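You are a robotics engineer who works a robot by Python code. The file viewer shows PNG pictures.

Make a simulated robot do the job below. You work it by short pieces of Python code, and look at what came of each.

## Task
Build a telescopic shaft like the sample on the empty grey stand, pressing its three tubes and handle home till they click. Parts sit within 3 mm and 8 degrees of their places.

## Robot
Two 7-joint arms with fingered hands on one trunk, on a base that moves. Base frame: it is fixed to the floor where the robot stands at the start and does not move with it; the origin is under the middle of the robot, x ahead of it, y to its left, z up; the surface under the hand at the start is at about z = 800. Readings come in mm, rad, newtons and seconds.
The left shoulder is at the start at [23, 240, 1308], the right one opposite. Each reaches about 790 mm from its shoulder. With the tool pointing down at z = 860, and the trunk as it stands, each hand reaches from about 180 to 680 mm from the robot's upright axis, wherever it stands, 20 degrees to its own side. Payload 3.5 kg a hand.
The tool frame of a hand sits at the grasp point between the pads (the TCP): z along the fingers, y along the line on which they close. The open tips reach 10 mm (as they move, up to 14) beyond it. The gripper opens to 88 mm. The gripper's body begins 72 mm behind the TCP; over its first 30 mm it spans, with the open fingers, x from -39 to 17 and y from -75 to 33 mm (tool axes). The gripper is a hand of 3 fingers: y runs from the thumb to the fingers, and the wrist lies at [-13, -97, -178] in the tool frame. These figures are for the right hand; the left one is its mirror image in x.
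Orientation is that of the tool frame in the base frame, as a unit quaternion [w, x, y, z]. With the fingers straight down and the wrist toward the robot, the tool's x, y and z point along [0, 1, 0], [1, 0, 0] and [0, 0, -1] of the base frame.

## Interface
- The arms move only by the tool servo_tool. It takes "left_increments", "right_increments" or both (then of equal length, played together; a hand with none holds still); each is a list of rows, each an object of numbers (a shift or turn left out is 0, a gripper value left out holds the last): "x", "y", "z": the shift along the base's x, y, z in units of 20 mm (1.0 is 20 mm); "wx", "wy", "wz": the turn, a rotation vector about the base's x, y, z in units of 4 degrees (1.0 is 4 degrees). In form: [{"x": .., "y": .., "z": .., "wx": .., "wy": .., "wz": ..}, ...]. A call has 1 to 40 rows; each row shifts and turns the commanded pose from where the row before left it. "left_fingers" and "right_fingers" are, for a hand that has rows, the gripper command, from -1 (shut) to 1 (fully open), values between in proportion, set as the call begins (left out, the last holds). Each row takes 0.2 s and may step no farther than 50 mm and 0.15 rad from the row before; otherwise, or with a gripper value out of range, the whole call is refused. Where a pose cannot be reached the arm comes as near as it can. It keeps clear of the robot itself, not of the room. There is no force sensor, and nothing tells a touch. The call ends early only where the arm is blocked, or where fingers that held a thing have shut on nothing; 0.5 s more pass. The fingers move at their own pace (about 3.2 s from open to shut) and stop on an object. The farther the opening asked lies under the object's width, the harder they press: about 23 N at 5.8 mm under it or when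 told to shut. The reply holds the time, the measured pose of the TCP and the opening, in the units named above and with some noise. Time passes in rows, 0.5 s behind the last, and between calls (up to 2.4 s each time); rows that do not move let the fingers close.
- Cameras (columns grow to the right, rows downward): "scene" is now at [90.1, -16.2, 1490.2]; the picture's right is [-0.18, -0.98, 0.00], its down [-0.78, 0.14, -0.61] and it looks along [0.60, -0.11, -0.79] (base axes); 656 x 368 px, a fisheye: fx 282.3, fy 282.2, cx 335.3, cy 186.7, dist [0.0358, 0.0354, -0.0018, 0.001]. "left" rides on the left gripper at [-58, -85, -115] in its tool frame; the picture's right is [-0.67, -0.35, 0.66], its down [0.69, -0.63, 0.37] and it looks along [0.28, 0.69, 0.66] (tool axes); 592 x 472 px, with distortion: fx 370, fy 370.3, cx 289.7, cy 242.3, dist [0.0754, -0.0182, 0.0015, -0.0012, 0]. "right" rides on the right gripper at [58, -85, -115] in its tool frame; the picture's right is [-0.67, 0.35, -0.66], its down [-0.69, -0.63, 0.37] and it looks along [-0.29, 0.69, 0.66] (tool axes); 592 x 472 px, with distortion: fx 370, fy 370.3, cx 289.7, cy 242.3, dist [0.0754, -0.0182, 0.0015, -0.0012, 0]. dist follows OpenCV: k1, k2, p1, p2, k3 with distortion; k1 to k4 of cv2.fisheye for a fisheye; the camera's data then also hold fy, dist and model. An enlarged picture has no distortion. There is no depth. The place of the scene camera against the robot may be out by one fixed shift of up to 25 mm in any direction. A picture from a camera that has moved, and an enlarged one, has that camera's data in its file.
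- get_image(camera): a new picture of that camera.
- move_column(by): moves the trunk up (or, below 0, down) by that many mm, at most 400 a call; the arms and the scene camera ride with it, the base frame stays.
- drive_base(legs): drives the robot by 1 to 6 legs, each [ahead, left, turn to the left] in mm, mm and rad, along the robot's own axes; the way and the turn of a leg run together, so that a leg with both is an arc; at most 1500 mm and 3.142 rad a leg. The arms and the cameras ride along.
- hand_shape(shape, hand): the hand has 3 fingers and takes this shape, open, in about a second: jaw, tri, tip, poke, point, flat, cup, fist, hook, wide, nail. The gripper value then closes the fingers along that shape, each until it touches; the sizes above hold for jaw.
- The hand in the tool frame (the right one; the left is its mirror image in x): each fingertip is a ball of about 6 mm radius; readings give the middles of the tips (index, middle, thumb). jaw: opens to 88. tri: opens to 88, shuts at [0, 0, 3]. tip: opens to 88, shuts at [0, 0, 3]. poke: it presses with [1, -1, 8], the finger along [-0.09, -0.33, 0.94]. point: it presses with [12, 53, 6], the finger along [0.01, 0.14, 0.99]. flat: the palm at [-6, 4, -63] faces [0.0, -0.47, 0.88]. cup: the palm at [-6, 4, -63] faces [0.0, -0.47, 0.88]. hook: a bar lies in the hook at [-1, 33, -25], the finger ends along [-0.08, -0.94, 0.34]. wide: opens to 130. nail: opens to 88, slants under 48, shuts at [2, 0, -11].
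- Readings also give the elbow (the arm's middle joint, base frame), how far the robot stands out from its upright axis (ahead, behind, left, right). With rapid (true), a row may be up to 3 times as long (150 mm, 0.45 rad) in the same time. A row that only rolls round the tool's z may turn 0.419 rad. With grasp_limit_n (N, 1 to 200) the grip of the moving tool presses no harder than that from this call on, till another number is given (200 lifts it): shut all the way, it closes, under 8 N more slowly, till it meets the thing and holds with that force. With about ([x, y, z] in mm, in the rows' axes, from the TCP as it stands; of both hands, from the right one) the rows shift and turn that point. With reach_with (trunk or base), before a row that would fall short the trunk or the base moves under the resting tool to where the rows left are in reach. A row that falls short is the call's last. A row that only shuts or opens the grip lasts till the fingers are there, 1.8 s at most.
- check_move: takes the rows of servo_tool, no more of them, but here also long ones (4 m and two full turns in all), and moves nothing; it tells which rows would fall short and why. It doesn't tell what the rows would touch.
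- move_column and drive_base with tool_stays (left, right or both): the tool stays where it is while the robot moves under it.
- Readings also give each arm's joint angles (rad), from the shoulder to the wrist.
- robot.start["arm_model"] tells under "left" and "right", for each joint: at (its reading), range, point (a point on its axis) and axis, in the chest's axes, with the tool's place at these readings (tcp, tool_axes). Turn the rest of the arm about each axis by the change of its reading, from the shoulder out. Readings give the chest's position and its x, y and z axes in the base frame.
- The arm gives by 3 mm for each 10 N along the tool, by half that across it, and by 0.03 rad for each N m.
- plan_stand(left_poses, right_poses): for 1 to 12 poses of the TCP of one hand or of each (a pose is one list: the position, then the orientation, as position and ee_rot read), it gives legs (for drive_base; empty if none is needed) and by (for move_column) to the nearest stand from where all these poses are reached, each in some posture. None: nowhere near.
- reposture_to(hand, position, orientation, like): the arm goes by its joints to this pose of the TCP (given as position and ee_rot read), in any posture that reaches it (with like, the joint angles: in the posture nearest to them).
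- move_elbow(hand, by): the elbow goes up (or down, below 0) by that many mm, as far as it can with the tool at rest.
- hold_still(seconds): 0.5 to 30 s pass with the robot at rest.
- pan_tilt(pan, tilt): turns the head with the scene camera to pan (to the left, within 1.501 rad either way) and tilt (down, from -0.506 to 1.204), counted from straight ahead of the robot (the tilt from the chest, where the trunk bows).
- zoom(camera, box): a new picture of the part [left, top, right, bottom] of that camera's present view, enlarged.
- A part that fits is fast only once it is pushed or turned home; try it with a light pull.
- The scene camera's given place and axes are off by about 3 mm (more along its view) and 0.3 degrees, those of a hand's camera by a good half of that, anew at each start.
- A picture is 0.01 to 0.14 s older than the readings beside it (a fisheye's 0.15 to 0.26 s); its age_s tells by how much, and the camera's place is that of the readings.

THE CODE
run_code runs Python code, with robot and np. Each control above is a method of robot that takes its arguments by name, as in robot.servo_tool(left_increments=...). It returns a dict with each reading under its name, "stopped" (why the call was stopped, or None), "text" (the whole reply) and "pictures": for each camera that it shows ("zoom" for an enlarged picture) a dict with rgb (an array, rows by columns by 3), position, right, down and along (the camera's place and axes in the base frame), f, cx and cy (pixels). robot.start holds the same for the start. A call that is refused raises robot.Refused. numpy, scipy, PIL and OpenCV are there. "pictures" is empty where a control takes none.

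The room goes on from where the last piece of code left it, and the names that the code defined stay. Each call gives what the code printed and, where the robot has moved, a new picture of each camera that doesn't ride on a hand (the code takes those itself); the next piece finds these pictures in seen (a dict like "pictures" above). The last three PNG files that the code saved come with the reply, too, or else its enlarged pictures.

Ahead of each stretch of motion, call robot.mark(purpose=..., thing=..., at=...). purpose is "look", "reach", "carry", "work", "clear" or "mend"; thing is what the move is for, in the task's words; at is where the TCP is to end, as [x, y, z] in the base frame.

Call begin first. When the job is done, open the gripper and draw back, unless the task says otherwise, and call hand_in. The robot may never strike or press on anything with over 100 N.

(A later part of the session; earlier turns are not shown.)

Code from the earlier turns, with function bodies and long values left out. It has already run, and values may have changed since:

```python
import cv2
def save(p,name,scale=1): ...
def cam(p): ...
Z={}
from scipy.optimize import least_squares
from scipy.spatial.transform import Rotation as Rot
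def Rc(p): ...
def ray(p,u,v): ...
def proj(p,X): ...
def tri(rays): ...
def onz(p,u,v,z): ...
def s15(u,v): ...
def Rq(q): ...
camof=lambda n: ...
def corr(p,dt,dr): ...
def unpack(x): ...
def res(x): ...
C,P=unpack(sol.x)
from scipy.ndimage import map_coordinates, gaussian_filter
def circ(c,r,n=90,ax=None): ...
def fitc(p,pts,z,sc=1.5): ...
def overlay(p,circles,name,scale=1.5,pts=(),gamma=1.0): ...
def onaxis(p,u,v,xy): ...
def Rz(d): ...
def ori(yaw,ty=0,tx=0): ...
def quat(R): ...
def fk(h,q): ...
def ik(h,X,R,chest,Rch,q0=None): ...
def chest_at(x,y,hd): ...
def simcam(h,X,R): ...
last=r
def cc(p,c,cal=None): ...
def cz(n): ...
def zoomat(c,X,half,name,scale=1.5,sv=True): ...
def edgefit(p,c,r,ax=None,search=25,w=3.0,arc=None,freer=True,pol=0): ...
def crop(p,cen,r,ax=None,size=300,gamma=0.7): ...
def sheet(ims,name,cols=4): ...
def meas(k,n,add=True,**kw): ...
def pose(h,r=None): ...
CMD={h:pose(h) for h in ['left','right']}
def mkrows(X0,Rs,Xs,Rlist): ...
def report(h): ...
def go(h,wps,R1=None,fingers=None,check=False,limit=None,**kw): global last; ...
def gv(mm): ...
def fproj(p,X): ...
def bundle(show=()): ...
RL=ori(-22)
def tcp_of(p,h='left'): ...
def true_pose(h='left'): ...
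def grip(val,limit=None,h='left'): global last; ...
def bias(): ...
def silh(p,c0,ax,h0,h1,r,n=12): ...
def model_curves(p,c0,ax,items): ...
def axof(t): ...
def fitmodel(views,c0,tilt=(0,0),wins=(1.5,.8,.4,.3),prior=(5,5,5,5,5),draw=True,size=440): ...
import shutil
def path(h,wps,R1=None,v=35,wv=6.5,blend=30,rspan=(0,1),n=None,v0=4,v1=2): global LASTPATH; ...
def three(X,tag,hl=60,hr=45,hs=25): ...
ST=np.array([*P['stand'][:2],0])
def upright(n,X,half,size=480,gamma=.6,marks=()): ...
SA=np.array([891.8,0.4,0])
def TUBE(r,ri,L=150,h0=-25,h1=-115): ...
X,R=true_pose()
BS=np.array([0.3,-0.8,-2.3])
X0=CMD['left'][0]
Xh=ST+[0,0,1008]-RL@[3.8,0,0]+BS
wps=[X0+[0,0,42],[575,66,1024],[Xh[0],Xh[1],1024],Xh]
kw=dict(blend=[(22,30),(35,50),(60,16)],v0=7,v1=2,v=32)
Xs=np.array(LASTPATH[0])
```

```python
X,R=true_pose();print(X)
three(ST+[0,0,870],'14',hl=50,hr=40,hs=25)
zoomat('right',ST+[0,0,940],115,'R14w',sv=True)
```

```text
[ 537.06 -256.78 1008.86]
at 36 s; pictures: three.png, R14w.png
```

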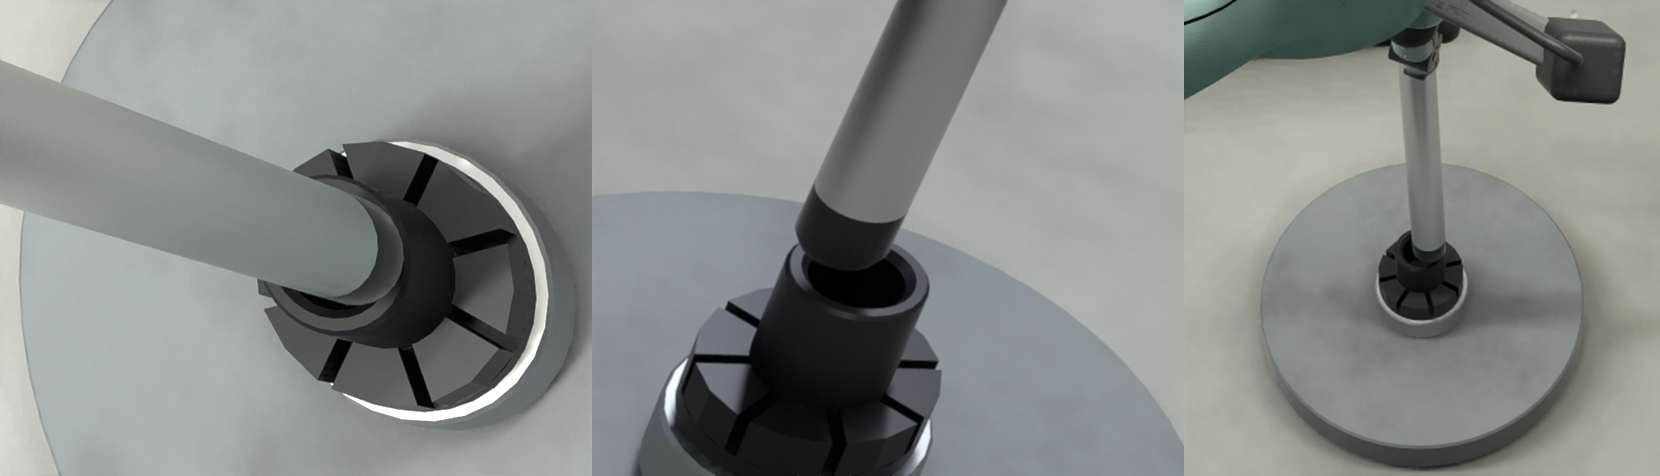

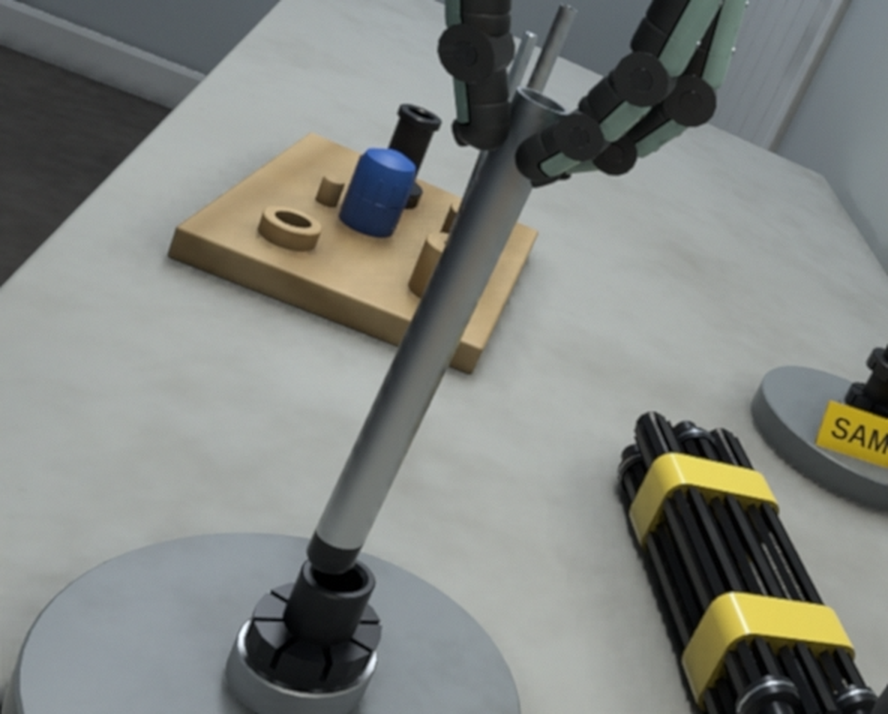

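```python
SHIFT={}
gk=lambda n:(camof(n),tuple(Z[n]['position']),tuple(Z[n]['along']))
def cz(n):
    p=cc(Z[n],camof(n));p['position']=p['position']+SHIFT.get(gk(n),0);return p
def edges(p,IMn,x,items,win):
    X,T,m=model_curves(p,x[:3],axof(x[3:]),items);u=proj(p,X);t=proj(p,X+T*.01)-u
    nn=np.c_[t[:,1],-t[:,0]];nn/=np.linalg.norm(nn,axis=1)[:,None]
    k=p['f']/np.dot(x[:3]-p['position'],p['along']);w=max(win*k,1.5);d=np.arange(-w,w,.1)
    q=u[:,None]+d[None,:,None]*nn[:,None]
    sm=lambda q:np.stack([map_coordinates(IMn[...,j],[q[...,1],q[...,0]],order=1,mode='nearest') for j in range(3)],-1)
    g=np.linalg.norm(sm(q+nn[:,None])-sm(q-nn[:,None]),axis=-1);g=gaussian_filter(g,(0,4));j=g.argmax(1)
    H,W=IMn.shape[:2]
    m=m&(g.max(1)>2.5)&(j>0)&(j<len(d)-1)&(u[:,0]>2)&(u[:,1]>2)&(u[:,0]<W-3)&(u[:,1]<H-3)
    return q[np.arange(len(q)),j],nn,m,k
def anchor(n,c0,items,tilt=(0,0),wins=(1.5,1,.6,.4,.3)):
    SHIFT.pop(gk(n),None);p=cz(n);c0=np.array(c0,float);IMn=np.sqrt(gaussian_filter(np.asarray(Z[n]['rgb'],float),(1,1,0))/255)*255
    a=c0-p['position'];a/=np.linalg.norm(a);e1=np.cross(a,[0,0,1.]);e1/=np.linalg.norm(e1);E=np.c_[e1,np.cross(a,e1)];s=np.zeros(2)
    for win in wins:
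        e,nn,m,k=edges(p,IMn,np.r_[c0+E@s,tilt],items,win)
        f=lambda s:(np.sum((proj(p,model_curves(p,c0+E@s,axof(tilt),items)[0])-e)*nn,1)/k)[m]
        so=least_squares(f,s,loss='cauchy',f_scale=max(win*.4,.15));s=so.x
    SHIFT[gk(n)]=-E@s;print('anchor',n,s,round(float(np.median(np.abs(so.fun))),3),m.sum())
COLLAR=[('c',-0.6,20,(0.1,2)),('s',-10,-1.5,20),('c',-12,20,(.1,2))]
COL1=[('c',0,19.45,(0.0,2)),('s',-10,-1.5,20)]
for n in ['L14','R14','S14']: anchor(n,P['stand'],COL1)
zoomat('left',ST+[0,0,915],90,'L14w',sv=False);zoomat('scene',ST+[0,0,930],30,'S14w',sv=False)
CR2=[('c',-0.7,10.4,(-.6,.3)),('s',-14,-1,10.4),('c',0,8.35,(0,2)),('c',0,9.8,(0,2))]
xc=fitmodel({'L14':CR2,'R14':CR2,'S14':CR2[:2]},ST+[0,0,860],prior=(5,5,.3,.02,.02),wins=(.6,.4,.3));shutil.copy('fit.png','fit0.png')
tp=tri([ray(cz('R14'),262,194),ray(cz('S14'),246*656/476,237*656/476),ray(cz('L14'),334,246)]);print(tp)
TIP=lambda r,h=30:[('c',0,r,(.15,2)),('s',-5,h,r)]
xt=fitmodel({'L14':TIP(6.8),'R14':TIP(6.8),'S14':TIP(6.8),'L14w':[('s',40,100,6.8)],'R14w':[('s',40,115,6.8)],'S14w':[('s',40,100,6.8)]},tp[0],(2,1.5),wins=(2,1.5,.8,.4,.3))
print('top',xt[:3]+axof(xt[3:])*140,R.T@(xt[:3]+axof(xt[3:])*127-X))
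```

```text
anchor L14 [ 0.19 -1.94] 0.061 54
anchor R14 [ 0.45 -0.33] 0.103 12
anchor S14 [  0.28 -15.35] 0.067 7
fit [ 538.79 -253.11  860.08    0.     -0.  ] med 0.089 [81, 30, 5]
(array([ 527.56, -254.58,  873.62]), [5.234433512217143, 8.209211167534784, 3.5542577470838284])
fit [ 530.   -254.67  870.89    0.69    1.2 ] med 0.061 [19, 11, 51, 2, 7, 46]
top [ 531.68 -251.73 1010.85] [ 2.37 -6.93 10.99]
at 36 s; pictures: fit0.png, fit.png
```

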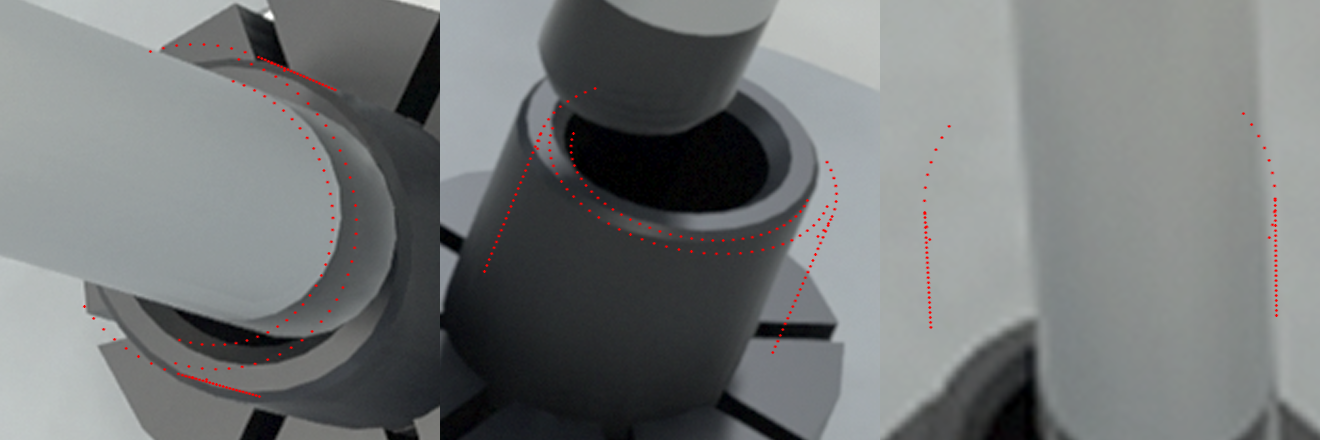

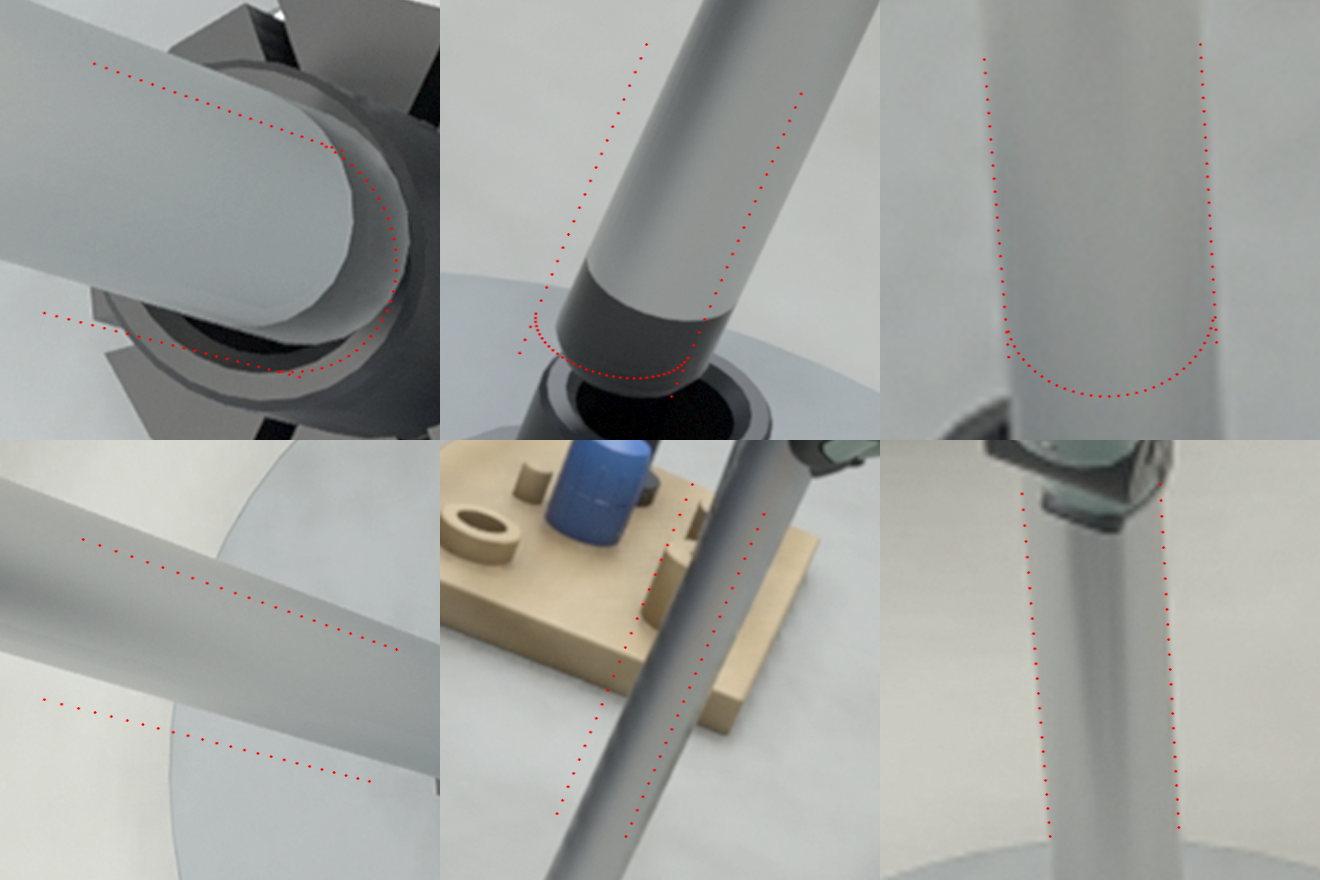

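```python
def prep(n): return np.sqrt(gaussian_filter(np.asarray(Z[n]['rgb'],float),(1,1,0))/255)*255
def coarse(n,x,items,rng=4):
    p=cz(n);IMn=prep(n);X,T,m=model_curves(p,x[:3],axof(x[3:]),items);u=proj(p,X);t=proj(p,X+T*.01)-u
    nn=np.c_[t[:,1],-t[:,0]];nn/=np.linalg.norm(nn,axis=1)[:,None];u=u[m];nn=nn[m]
    k=p['f']/np.dot(x[:3]-p['position'],p['along']);g=np.arange(-rng*k,rng*k,1.);sh=np.stack(np.meshgrid(g,g),-1).reshape(-1,1,2)
    G=IMn.mean(2);sm=lambda q:map_coordinates(G,[q[...,1],q[...,0]],order=1,mode='nearest')
    sc=np.sqrt(np.abs(sm(u+sh+nn)-sm(u+sh-nn))).mean(1)
    return proj(p,x[:3])[0]+sh[sc.argmax(),0]
def drawmodel(n,x,items,size=440):
    p=cz(n);X,T,m=model_curves(p,x[:3],axof(x[3:]),items);u=proj(p,X[m]);H,W=np.asarray(p['rgb']).shape[:2]
    u=u[(u[:,0]>0)&(u[:,1]>0)&(u[:,0]<W)&(u[:,1]<H)]
    c=(u.max(0)+u.min(0))/2;h=np.abs(u-c).max()*1.25;k=size/(2*h)
    im=cv2.warpAffine((255*(np.asarray(Z[n]['rgb'])/255.)**.7).astype(np.uint8),np.array([[k,0,size/2-k*c[0]],[0,k,size/2-k*c[1]]]),(size,size),flags=cv2.INTER_CUBIC)
    for a in (u-c)*k+size/2: cv2.circle(im,(int(a[0]*16),int(a[1]*16)),12,(255,0,0),-1,cv2.LINE_AA,4)
    return im
def locate(n,c0,items,tilt=(0,0),rng=4,wins=(.5,.3,.3)):
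    """shift of the model across the line of sight that fits picture n"""
    p=cz(n);c0=np.array(c0,float);IMn=prep(n)
    a=c0-p['position'];D=np.linalg.norm(a);a/=D;e1=np.cross(a,[0,0,1.]);e1/=np.linalg.norm(e1);E=np.c_[e1,np.cross(a,e1)]
    o,d=ray(p,*coarse(n,np.r_[c0,tilt],items,rng));s=E.T@(o+d*D-c0)
    for win in wins:
        e,nn,m,k=edges(p,IMn,np.r_[c0+E@s,tilt],items,win)
        f=lambda s:(np.sum((proj(p,model_curves(p,c0+E@s,axof(tilt),items)[0])-e)*nn,1)/k)[m]
        so=least_squares(f,s,loss='cauchy',f_scale=.15,bounds=(s-win,s+win));s=so.x
    print('  locate',n,s,round(float(np.median(np.abs(so.fun))),3),m.sum())
    return c0+E@s,drawmodel(n,np.r_[c0+E@s,tilt],items)
def anchor(n,c0,items,**kw):
    SHIFT.pop(gk(n),None);c,im=locate(n,c0,items,**kw);SHIFT[gk(n)]=np.array(c0)-c;return im
def triloc(views,c0,**kw):
    rays=[];ims=[]
    for n,items in views.items():
        c,im=locate(n,c0,items,**kw);o=cz(n)['position'];rays.append((o,(c-o)/np.linalg.norm(c-o)));ims.append(im)
    X,e=tri(rays);print('tri',X,np.array(e));return X,ims
SHIFT.clear()
zoomat('right',ST+[0,0,840],40,'R14a',sv=False)
COL2=COL1+[('c',0,18,(.2,2)),('s',14,26,10.4)]
ims=[anchor(n,P['stand'],COL2) for n in ['L14','R14a','S14']]
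tp,i2=triloc({n:TIP(6.8,15) for n in ['L14','R14','S14']},ST+[-4,-3,876],tilt=(2,1.3),rng=4)
sheet(ims+i2,'fit0.png',3)
```

```text
locate L14 [-0.04  0.61] 0.064 108
  locate R14a [-1.39 -1.28] 0.09 133
  locate S14 [-0.14 -0.19] 0.138 67
  locate L14 [-0.63  3.54] 0.029 77
  locate R14 [-1.05 -0.99] 0.028 76
  locate S14 [-0.07  0.54] 0.058 67
tri [ 532.55 -256.21  877.26] [1.94 1.16 0.86]
at 36 s; pictures: fit0.png
```

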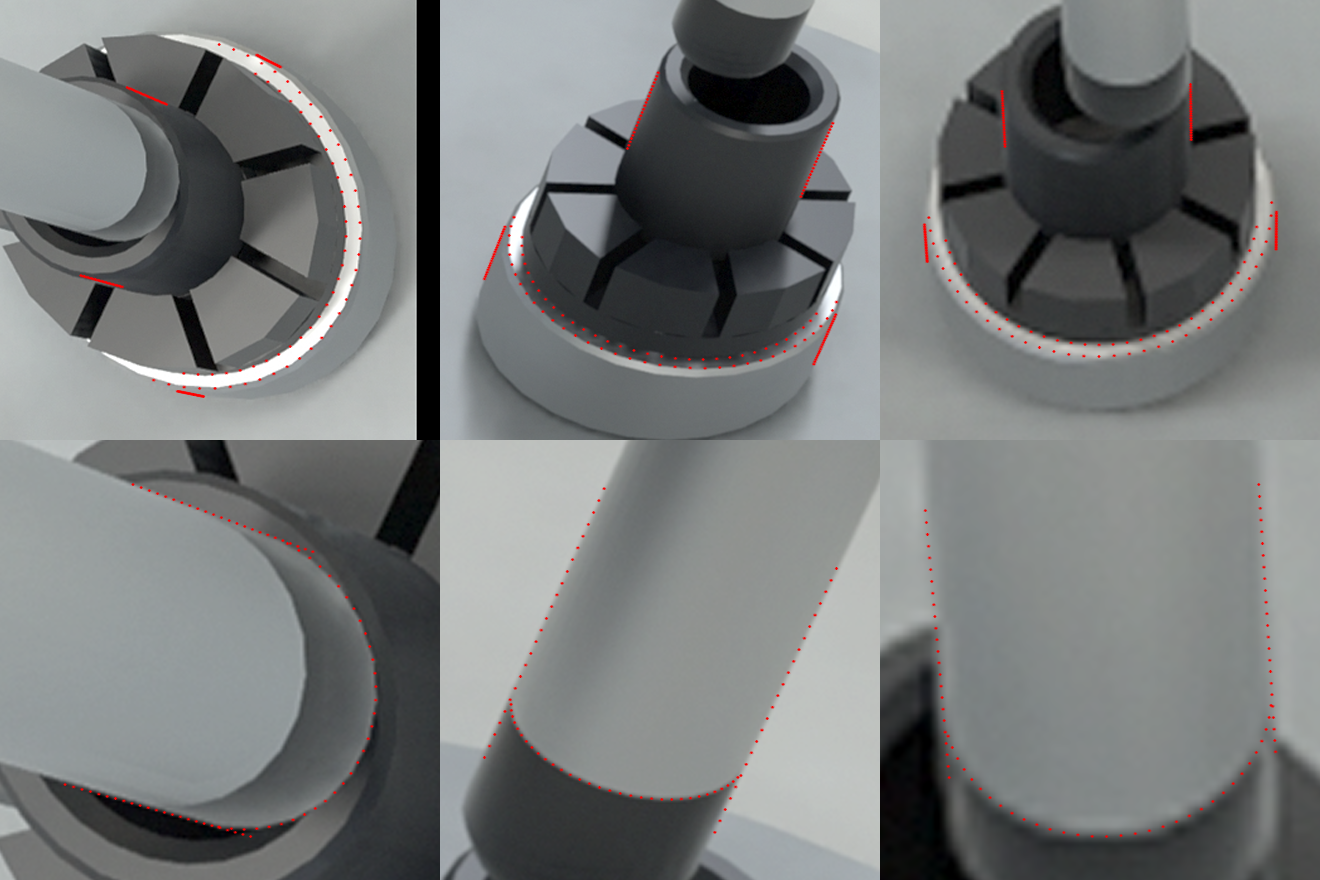

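```python
TIP=lambda r,h=30:[('c',0,r,(.15,2)),('c',-8,r,(.15,2)),('s',-6,h,r)]
tp,i2=triloc({n:TIP(6.8,15) for n in ['L14','R14','S14']},ST+[-5,-3,877],tilt=(2,1.3),rng=1.5)
xt=fitmodel({'L14':TIP(6.8),'R14':TIP(6.8),'S14':TIP(6.8),'L14w':[('s',40,100,6.8)],'R14w':[('s',40,115,6.8)],'S14w':[('s',40,100,6.8)]},tp,(2.2,1.3),wins=(1,.6,.4,.3))
print('top',xt[:3]+axof(xt[3:])*141,R.T@(xt[:3]+axof(xt[3:])*128-X))
```

```text
locate L14 [-0.48 -0.02] 0.063 111
  locate R14 [-0.08 -0.33] 0.044 96
  locate S14 [-0.24  0.27] 0.063 96
tri [ 533.69 -255.75  877.07] [0.09 0.17 0.19]
fit [ 533.73 -255.68  876.99    2.3     0.88] med 0.104 [111, 97, 89, 14, 36, 44]
top [ 539.4  -253.52 1017.86] [3.52 0.54 3.99]
at 36 s; pictures: fit.png
```

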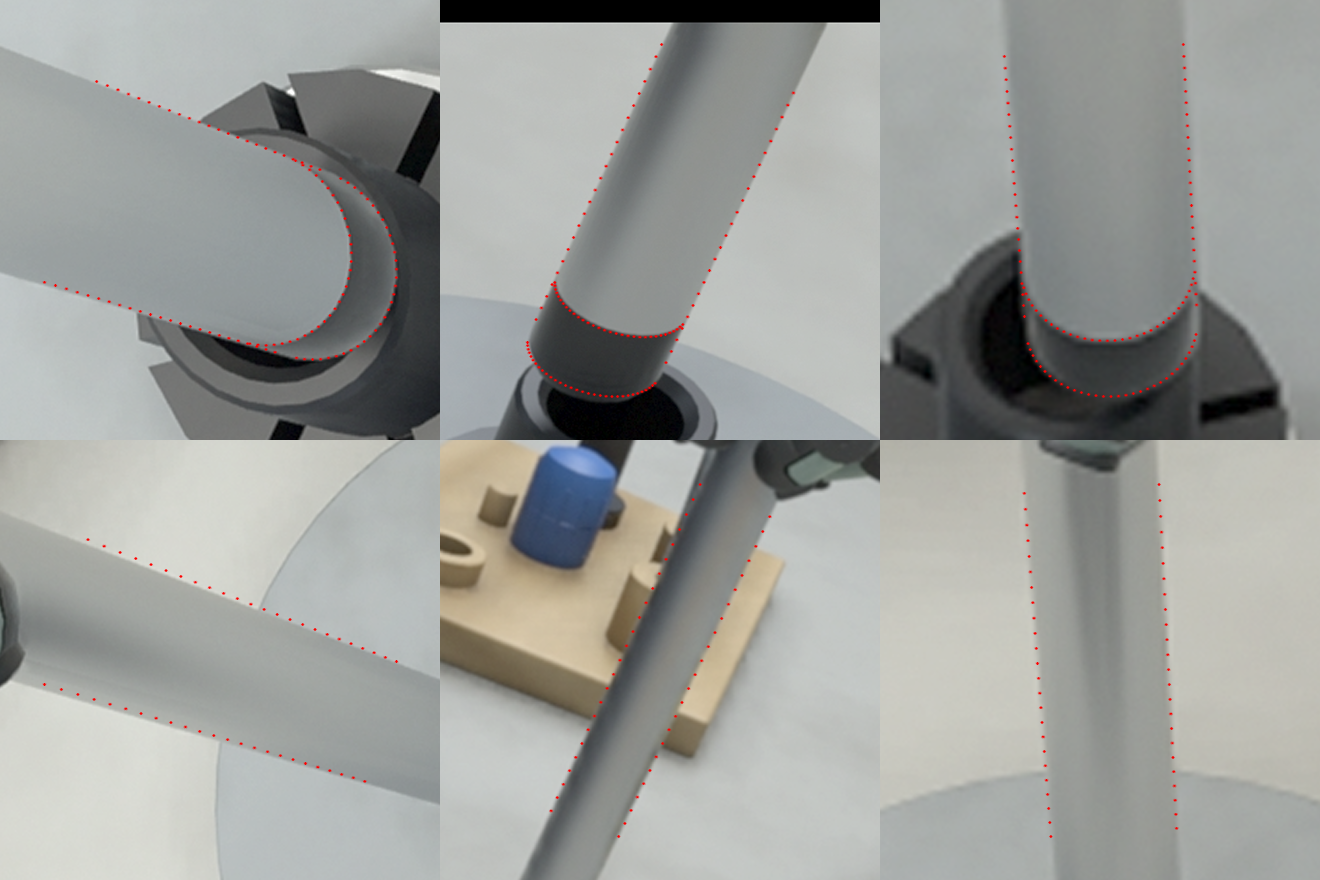

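```python
def align(xt,target,dz,tgt_tilt=(0,0),gain=1.0):
    """new commanded pose that puts the part's point xt[:3] over target, along the target's axis"""
    p=robot.get_image(camera='left')['pictures']['left'];Xt=tcp_of(p)[0]
    a,b=axof(xt[3:]),axof(tgt_tilt);dR=Rot.from_rotvec(np.cross(a,b)*gain).as_matrix()
    new=np.array([target[0],target[1],xt[2]+dz])+dR@(Xt-xt[:3])
    return CMD['left'][0]+new-Xt,dR@CMD['left'][1]
Xn,Rn=align(xt,ST,-5);print(Xn-CMD['left'][0])
go('left',[Xn],Rn,n=3);print(last['left_fingertips'])
```

```text
[-0.23  0.53 -5.01]
t=37.0 stop=None pos=[ 537.8 -256.6 1001. ] err=[0.34 0.32 0.31] rot_err=[-0.17  0.02  0.14] grip=6.0
[[-5.4, 6.2, 2.9], [9.4, 8.5, 2.9], [0.0, -10.3, 1.5]]
at 37 s; pictures: scene
```

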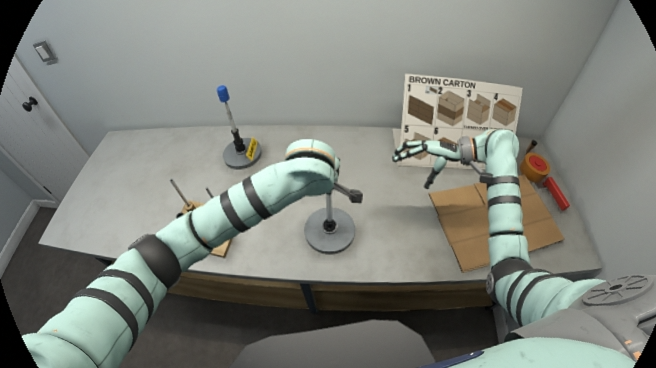

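```python
def meas_big(tag,guess,tilt=(0,0),rng=2.5):
    three(ST+[0,0,862],tag,hl=50,hr=45,hs=25)
    zoomat('right',ST+[0,0,840],40,'R'+tag+'a',sv=False)
    zoomat('left',ST+[0,0,915],90,'L'+tag+'w',sv=False);zoomat('scene',ST+[0,0,930],30,'S'+tag+'w',sv=False);zoomat('right',ST+[0,0,950],70,'R'+tag+'w',sv=False)
    ims=[anchor(n,P['stand'],COL2) for n in ['L'+tag,'R'+tag+'a','S'+tag]]
    tp,i2=triloc({c+tag:TIP(6.8,15) for c in 'LRS'},guess,tilt=tilt,rng=rng)
    sheet(ims+i2,'fit0.png',3)
    v={c+tag:TIP(6.8) for c in 'LRS'};v.update({c+tag+'w':[('s',40,105,6.8)] for c in 'LRS'})
    return fitmodel(v,tp,tilt,wins=(1.5,1,.6,.4,.3))
xt=meas_big('15',ST+[0,0,872]);print(xt[:2]-ST[:2])
```

```text
locate L15 [ 0.07 -0.01] 0.069 89
  locate R15a [-1.32 -1.26] 0.098 140
  locate S15 [-0.3  -0.26] 0.153 71
  locate L15 [0.12 0.05] 0.033 109
  locate R15 [0.8  0.43] 0.027 90
  locate S15 [1.09 0.9 ] 0.089 103
tri [ 538.89 -253.67  871.41] [0.48 0.65 0.93]
fit [ 539.54 -253.07  870.24    0.06   -0.39] med 0.097 [94, 65, 27, 4, 43, 26]
[0.73 0.06]
at 37 s; pictures: three.png, fit0.png, fit.png
```

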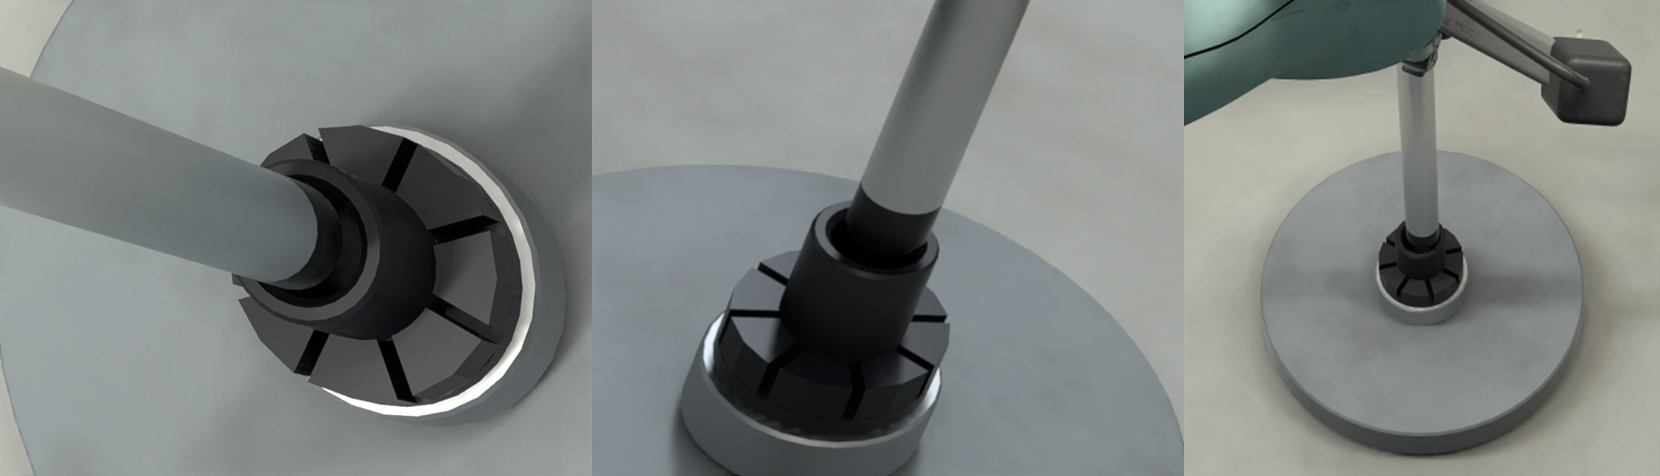

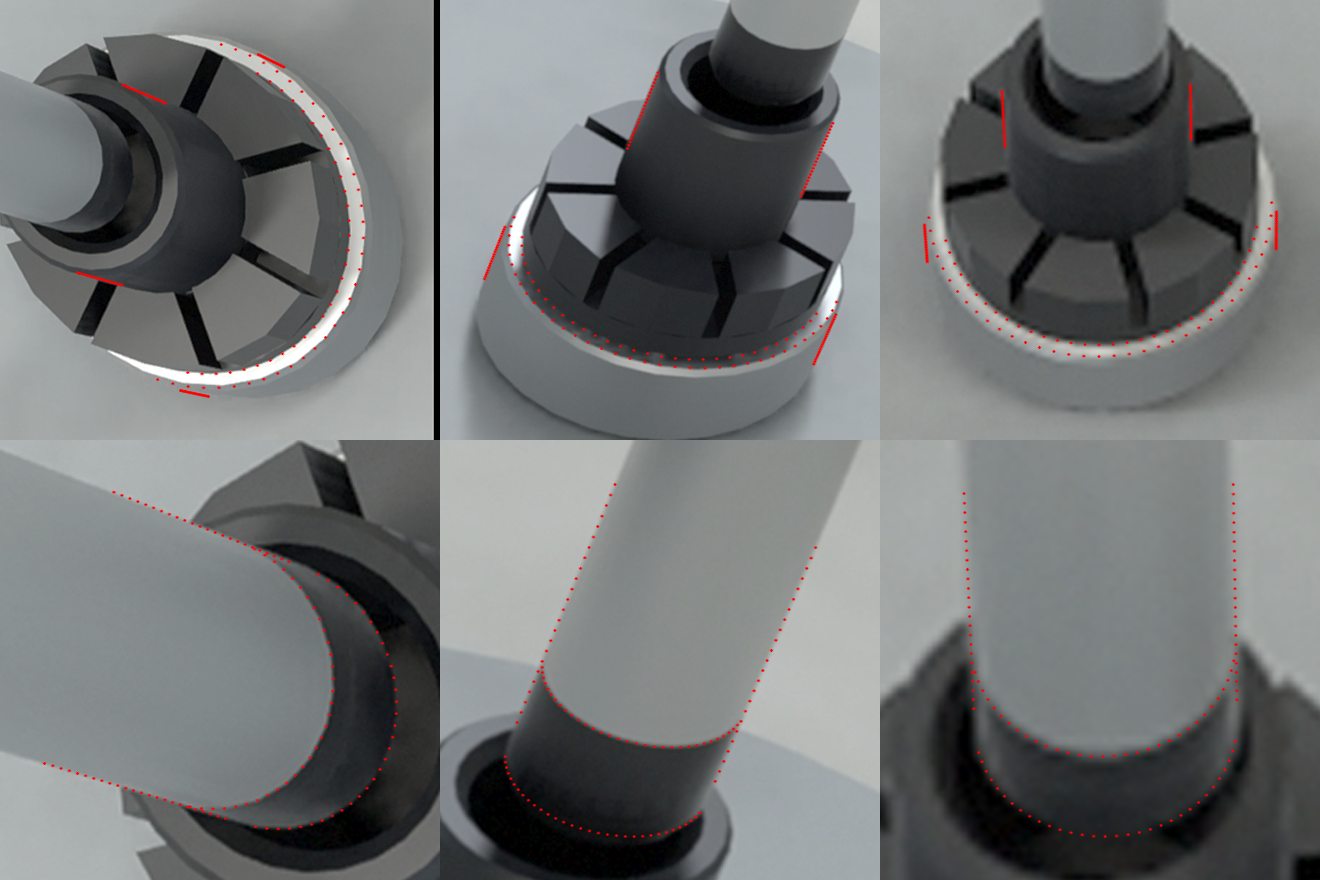

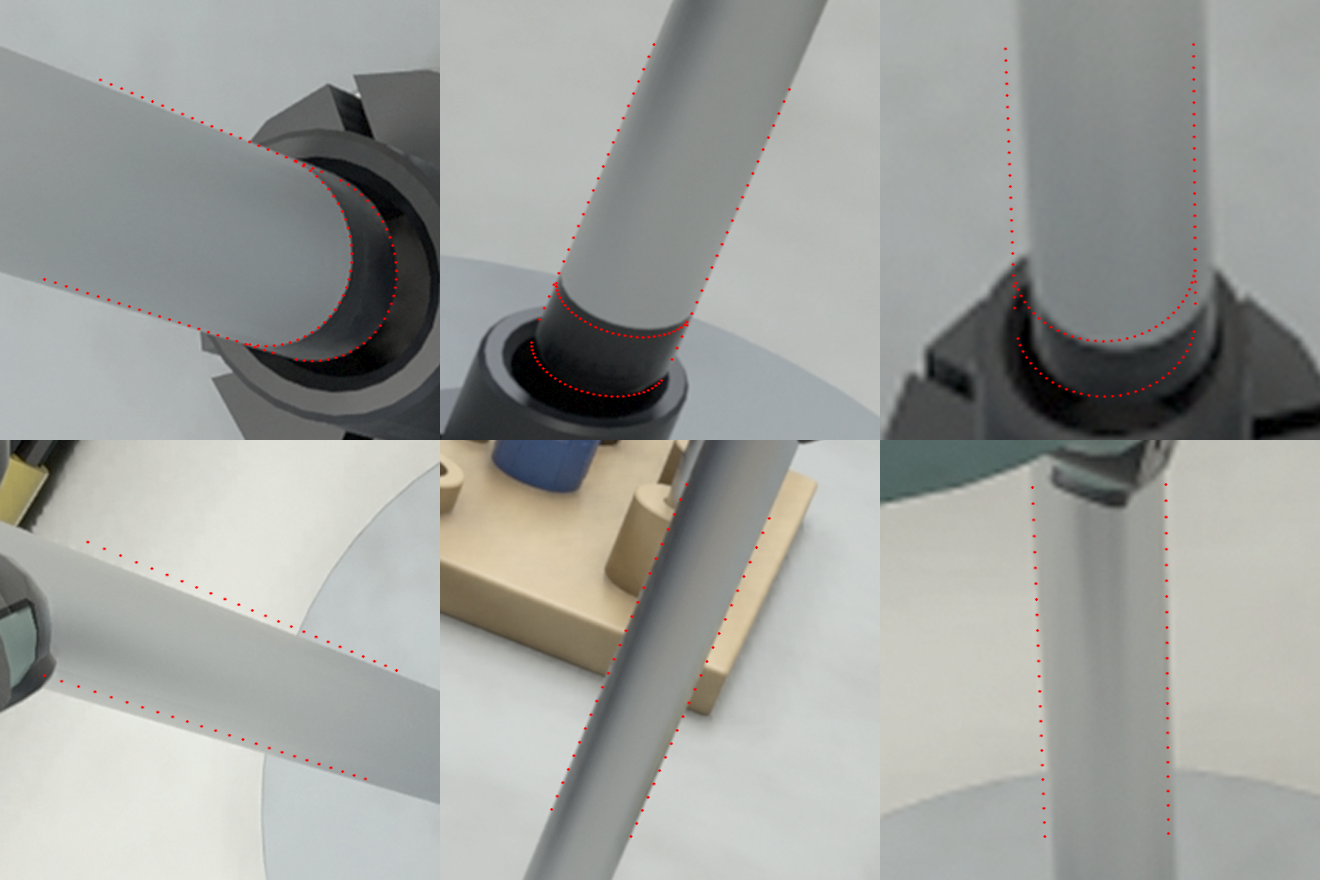

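```python
X0=CMD['left'][0];d=np.array([-0.4,0.1,0])
robot.mark(purpose='work',thing='thick tube',at=(pose('left')[0]+[0,0,-26]).round(1).tolist())
go('left',[X0+d+[0,0,-2],X0+d+[0,0,-26]],v=4,blend=1,v0=2,v1=2);print(last['left_fingertips'])
X,R=true_pose();print(X)
three(ST+[0,0,855],'16',hl=50,hr=45,hs=25)
ims=[anchor(n,P['stand'],COL2) for n in ['L16','R16','S16']]
zoomat('right',ST+[0,0,985],45,'R16t');zoomat('left',ST+[0,0,985],60,'L16t')
```

```text
t=38.9 stop=None pos=[ 535.7 -256.2  977.8] err=[-1.36  0.62  3.11] rot_err=[-0.2  -0.14  0.14] grip=6.7
[[-5.1, 6.0, 3.5], [9.4, 8.5, 2.9], [0.0, -10.3, 1.5]]
[ 536.39 -256.22  980.47]
  locate L16 [0.34 0.37] 0.091 116
  locate R16 [-1.25 -1.19] 0.03 94
  locate S16 [-0.29 -0.06] 0.095 68
at 39 s; pictures: scene, three.png, R16t.png, L16t.png
```

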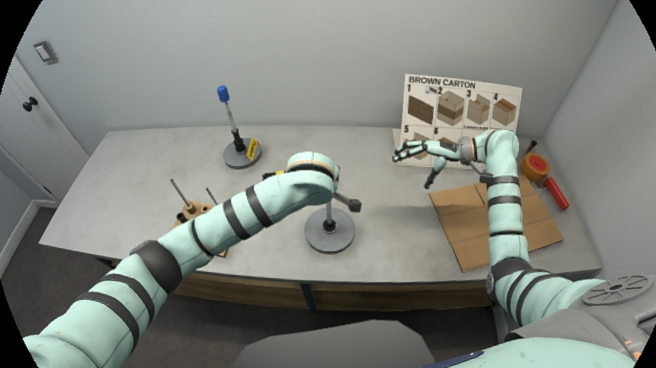

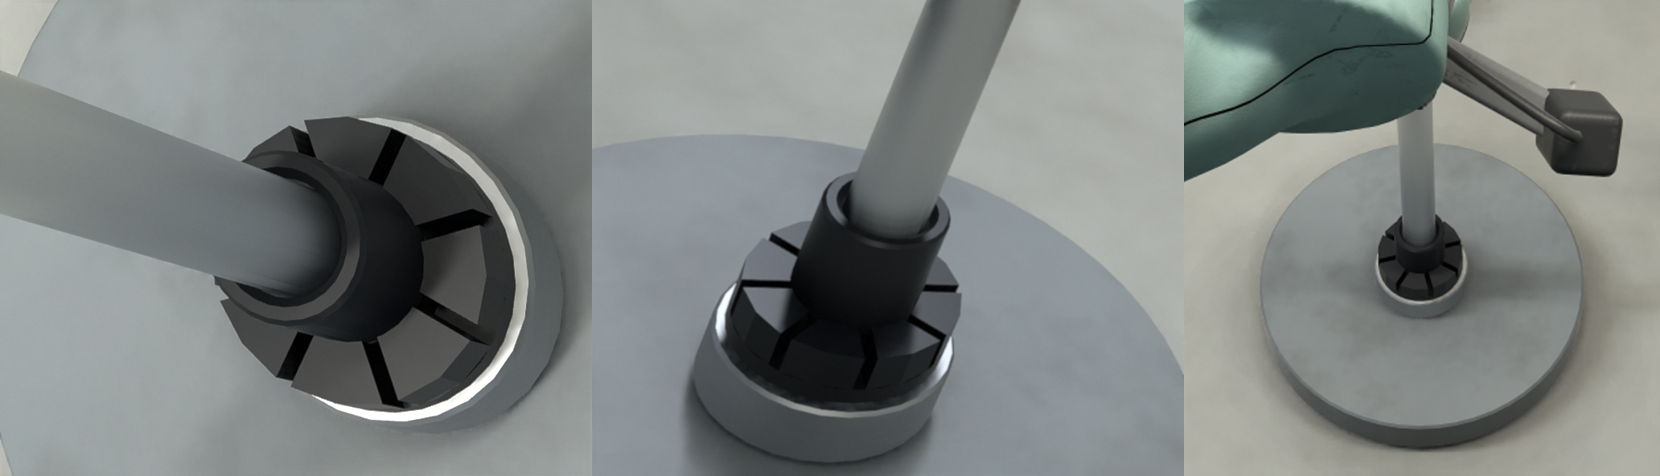

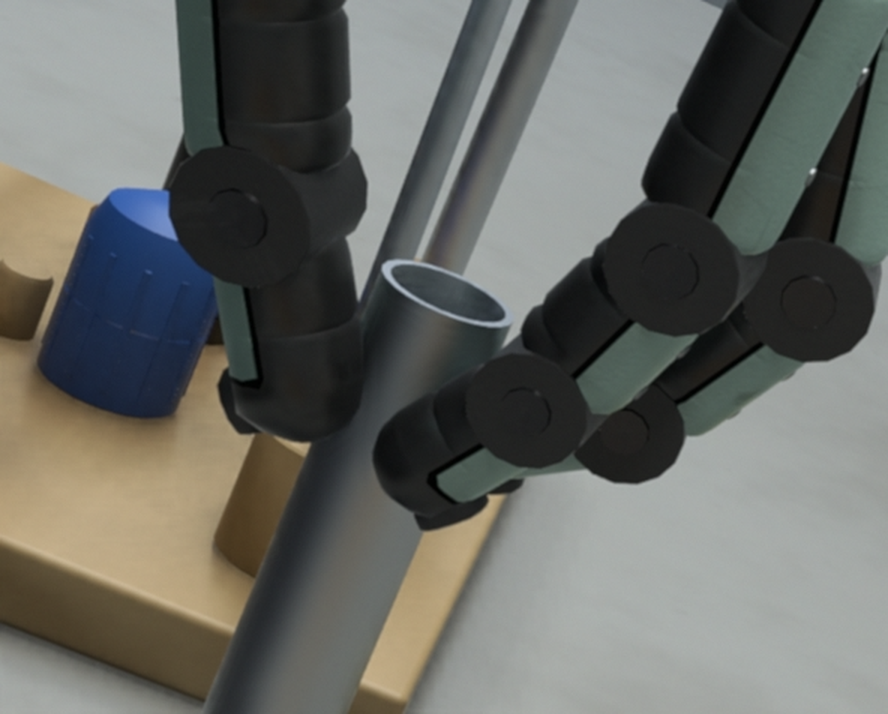

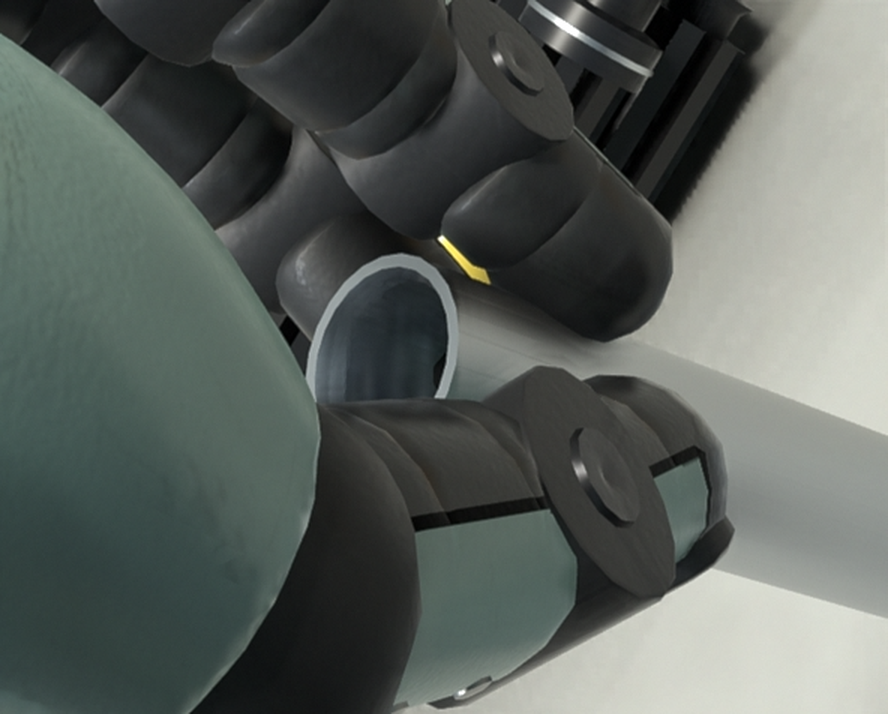

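```python
RIM=lambda r,ri:[('c',0,ri),('c',0,r)]
tp,i1=triloc({'L16t':RIM(6.8,5.87),'R16t':RIM(6.8,5.87)},ST+[-1,0,990],rng=4)
zoomat('scene',SA+[0,0,1020],30,'S16su',sv=False);zoomat('scene',SA+[0,0,870],30,'S16sl',sv=False);zoomat('right',SA+[0,0,1035],40,'R16su',sv=False)
COL3=COL1+[('s',14,22,10.4),('c',-12,20,(.2,2))]
sc0,i2=triloc({'Lsample':COL3,'Rsample':COL3,'L2samplelow':COL3,'s_low':COL3,'S16sl':COL3},SA+[0,0,832],rng=3)
out=[]
for nm,z,items in [('big',990,[('c',0,6.8,(0,2)),('s',-15,-1,6.8)]),('mid',1025,[('c',0,5.13,(0,2)),('s',-15,-1,5.13)]),('hbot',1041.5,[('c',0,14.6,(0.2,2)),('s',2,8,15)]),('htop',1082,[('c',0,13,(-.2,2))])]:
    print(nm)
    X_,ims=triloc({n:items for n in ['L2sampleup','s_up','S16su']},np.r_[sc0[:2],z],rng=2.5);out+=ims[:1]
    for n in ['L2sampleup','s_up']:
        c,_=locate(n,np.r_[sc0[:2],z],items,rng=2.5);print('    on axis',onaxis(cz(n),*proj(cz(n),c)[0],sc0[:2])[2]-sc0[2])
sheet(i1+i2[:2]+out,'fit.png',4)
```

```text
locate L16t [-0.99 -1.48] 0.047 121
  locate R16t [ 0.07 -0.9 ] 0.077 124
tri [ 538.48 -251.88  990.73] [0.29 0.29]
  locate Lsample [ 1.21 -1.16] 0.112 91
  locate Rsample [-0.82 -1.33] 0.077 98
  locate L2samplelow [-0.64 -0.96] 0.156 67
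  locate s_low [-0.76 -1.16] 0.185 84
  locate S16sl [-0.08 -1.09] 0.07 81
tri [889.36   0.47 835.2 ] [0.65 0.25 0.35 0.7  0.67]
big
  locate L2sampleup [ 1.7  -0.81] 0.062 60
  locate s_up [-0.2  -2.43] 0.069 54
  locate S16su [ 0.67 -2.53] 0.035 57
tri [894.32   0.35 989.36] [1.35 0.51 0.87]
  locate L2sampleup [ 1.7  -0.81] 0.062 60
    on axis 155.69310164230387
  locate s_up [-0.2  -2.43] 0.069 54
    on axis 157.65976120575476
mid
  locate L2sampleup [ 1.68 -0.28] 0.088 65
  locate s_up [-0.16 -2.27] 0.072 67
  locate S16su [ 0.71 -2.24] 0.063 61
tri [ 895.01    0.41 1023.85] [1.34 0.51 0.92]
  locate L2sampleup [ 1.68 -0.28] 0.088 65
    on axis 190.0971734095168
  locate s_up [-0.16 -2.27] 0.072 67
    on axis 192.42336113968588
hbot
  locate L2sampleup [ 1.58 -1.41] 0.059 79
  locate s_up [ 0.02 -0.86] 0.101 79
  locate S16su [ 0.57 -0.67] 0.091 61
tri [ 888.66   -0.35 1043.01] [0.86 0.8  0.17]
  locate L2sampleup [ 1.58 -1.41] 0.059 79
    on axis 207.79713109341594
  locate s_up [ 0.02 -0.86] 0.101 79
    on axis 207.282907631189
htop
  locate L2sampleup [ 1.61 -2.65] 0.028 38
  locate s_up [-0.04 -1.8 ] 0.041 37
  locate S16su [ 0.81 -1.66] 0.032 38
tri [ 888.78   -0.41 1084.54] [0.86 0.93 0.23]
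  locate L2sampleup [ 1.61 -2.65] 0.028 38
    on axis 249.53851397252936
  locate s_up [-0.04 -1.8 ] 0.041 37
    on axis 248.81740267890416
at 39 s; pictures: fit.png
```

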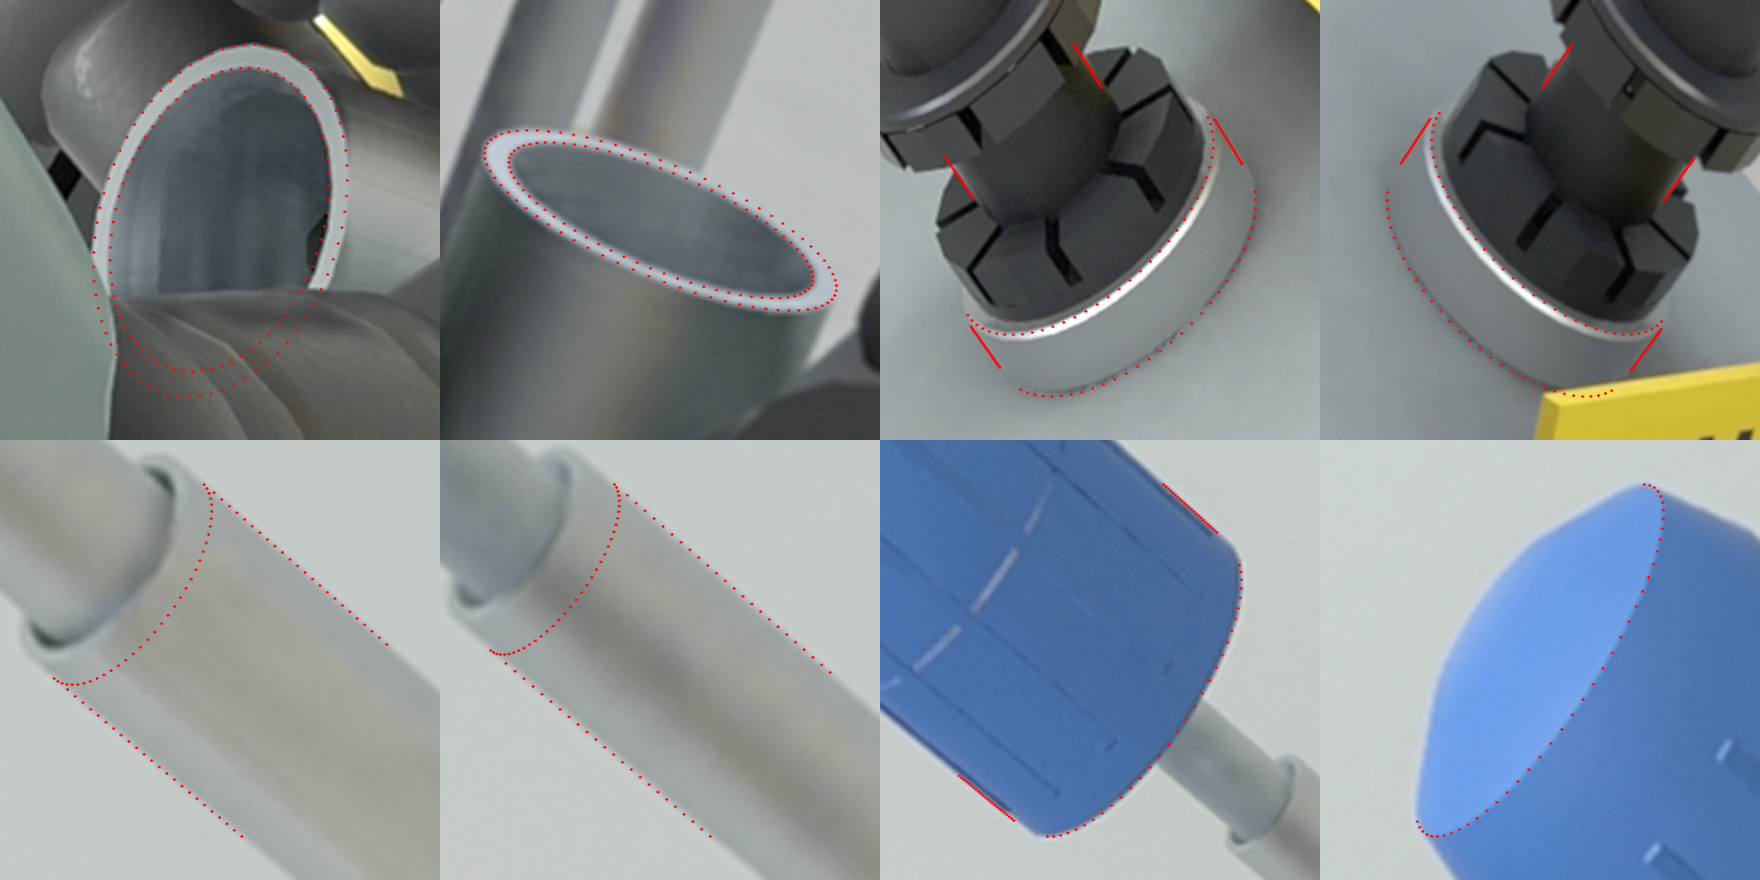

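```python
X0=CMD['left'][0]
go('left',[X0+[0.2,-0.6,-4.5]],n=3);print(last['left_fingertips'])
def topcheck(tag,z,r,ri,base=COL2,rng=4):
    X,R=true_pose();print('true',X,'give',X[2]-CMD['left'][0][2])
    three(ST+[0,0,850],tag,hl=50,hr=45,hs=25)
    ims=[anchor(c+tag,P['stand'],base) for c in 'LR']
    zoomat('right',ST+[0,0,z],45,'R'+tag+'t',sv=False);zoomat('left',ST+[0,0,z],60,'L'+tag+'t',sv=False)
    tp,i1=triloc({'L'+tag+'t':RIM(r,ri),'R'+tag+'t':RIM(r,ri)},ST+[0,0,z],rng=rng)
    print('height',tp[2]-P['stand'][2],'in hand',R.T@(tp-X-SHIFT[gk('L'+tag)]));sheet(ims+i1,'fit.png',4);return tp
tp=topcheck('17',990,6.8,5.87)
```

```text
t=39.8 stop=None pos=[ 536.  -255.7  974.8] err=[-1.26  1.72  4.61] rot_err=[-0.1  -0.08  0.14] grip=7.0
[[-4.0, 4.5, 3.1], [9.4, 8.5, 2.9], [-1.0, -9.1, 1.8]]
true [ 535.24 -257.19  975.23] give 5.036901761059767
  locate L17 [-0.49  2.29] 0.077 107
  locate R17 [-1.28 -1.3 ] 0.066 136
  locate L17t [-0.72 -1.81] 0.023 80
  locate R17t [ 0.43 -0.87] 0.072 123
tri [ 539.85 -252.04  990.78] [0.38 0.38]
height 158.7451741026273 in hand [  6.03   0.89 -14.45]
at 40 s; pictures: scene, three.png, fit.png
```

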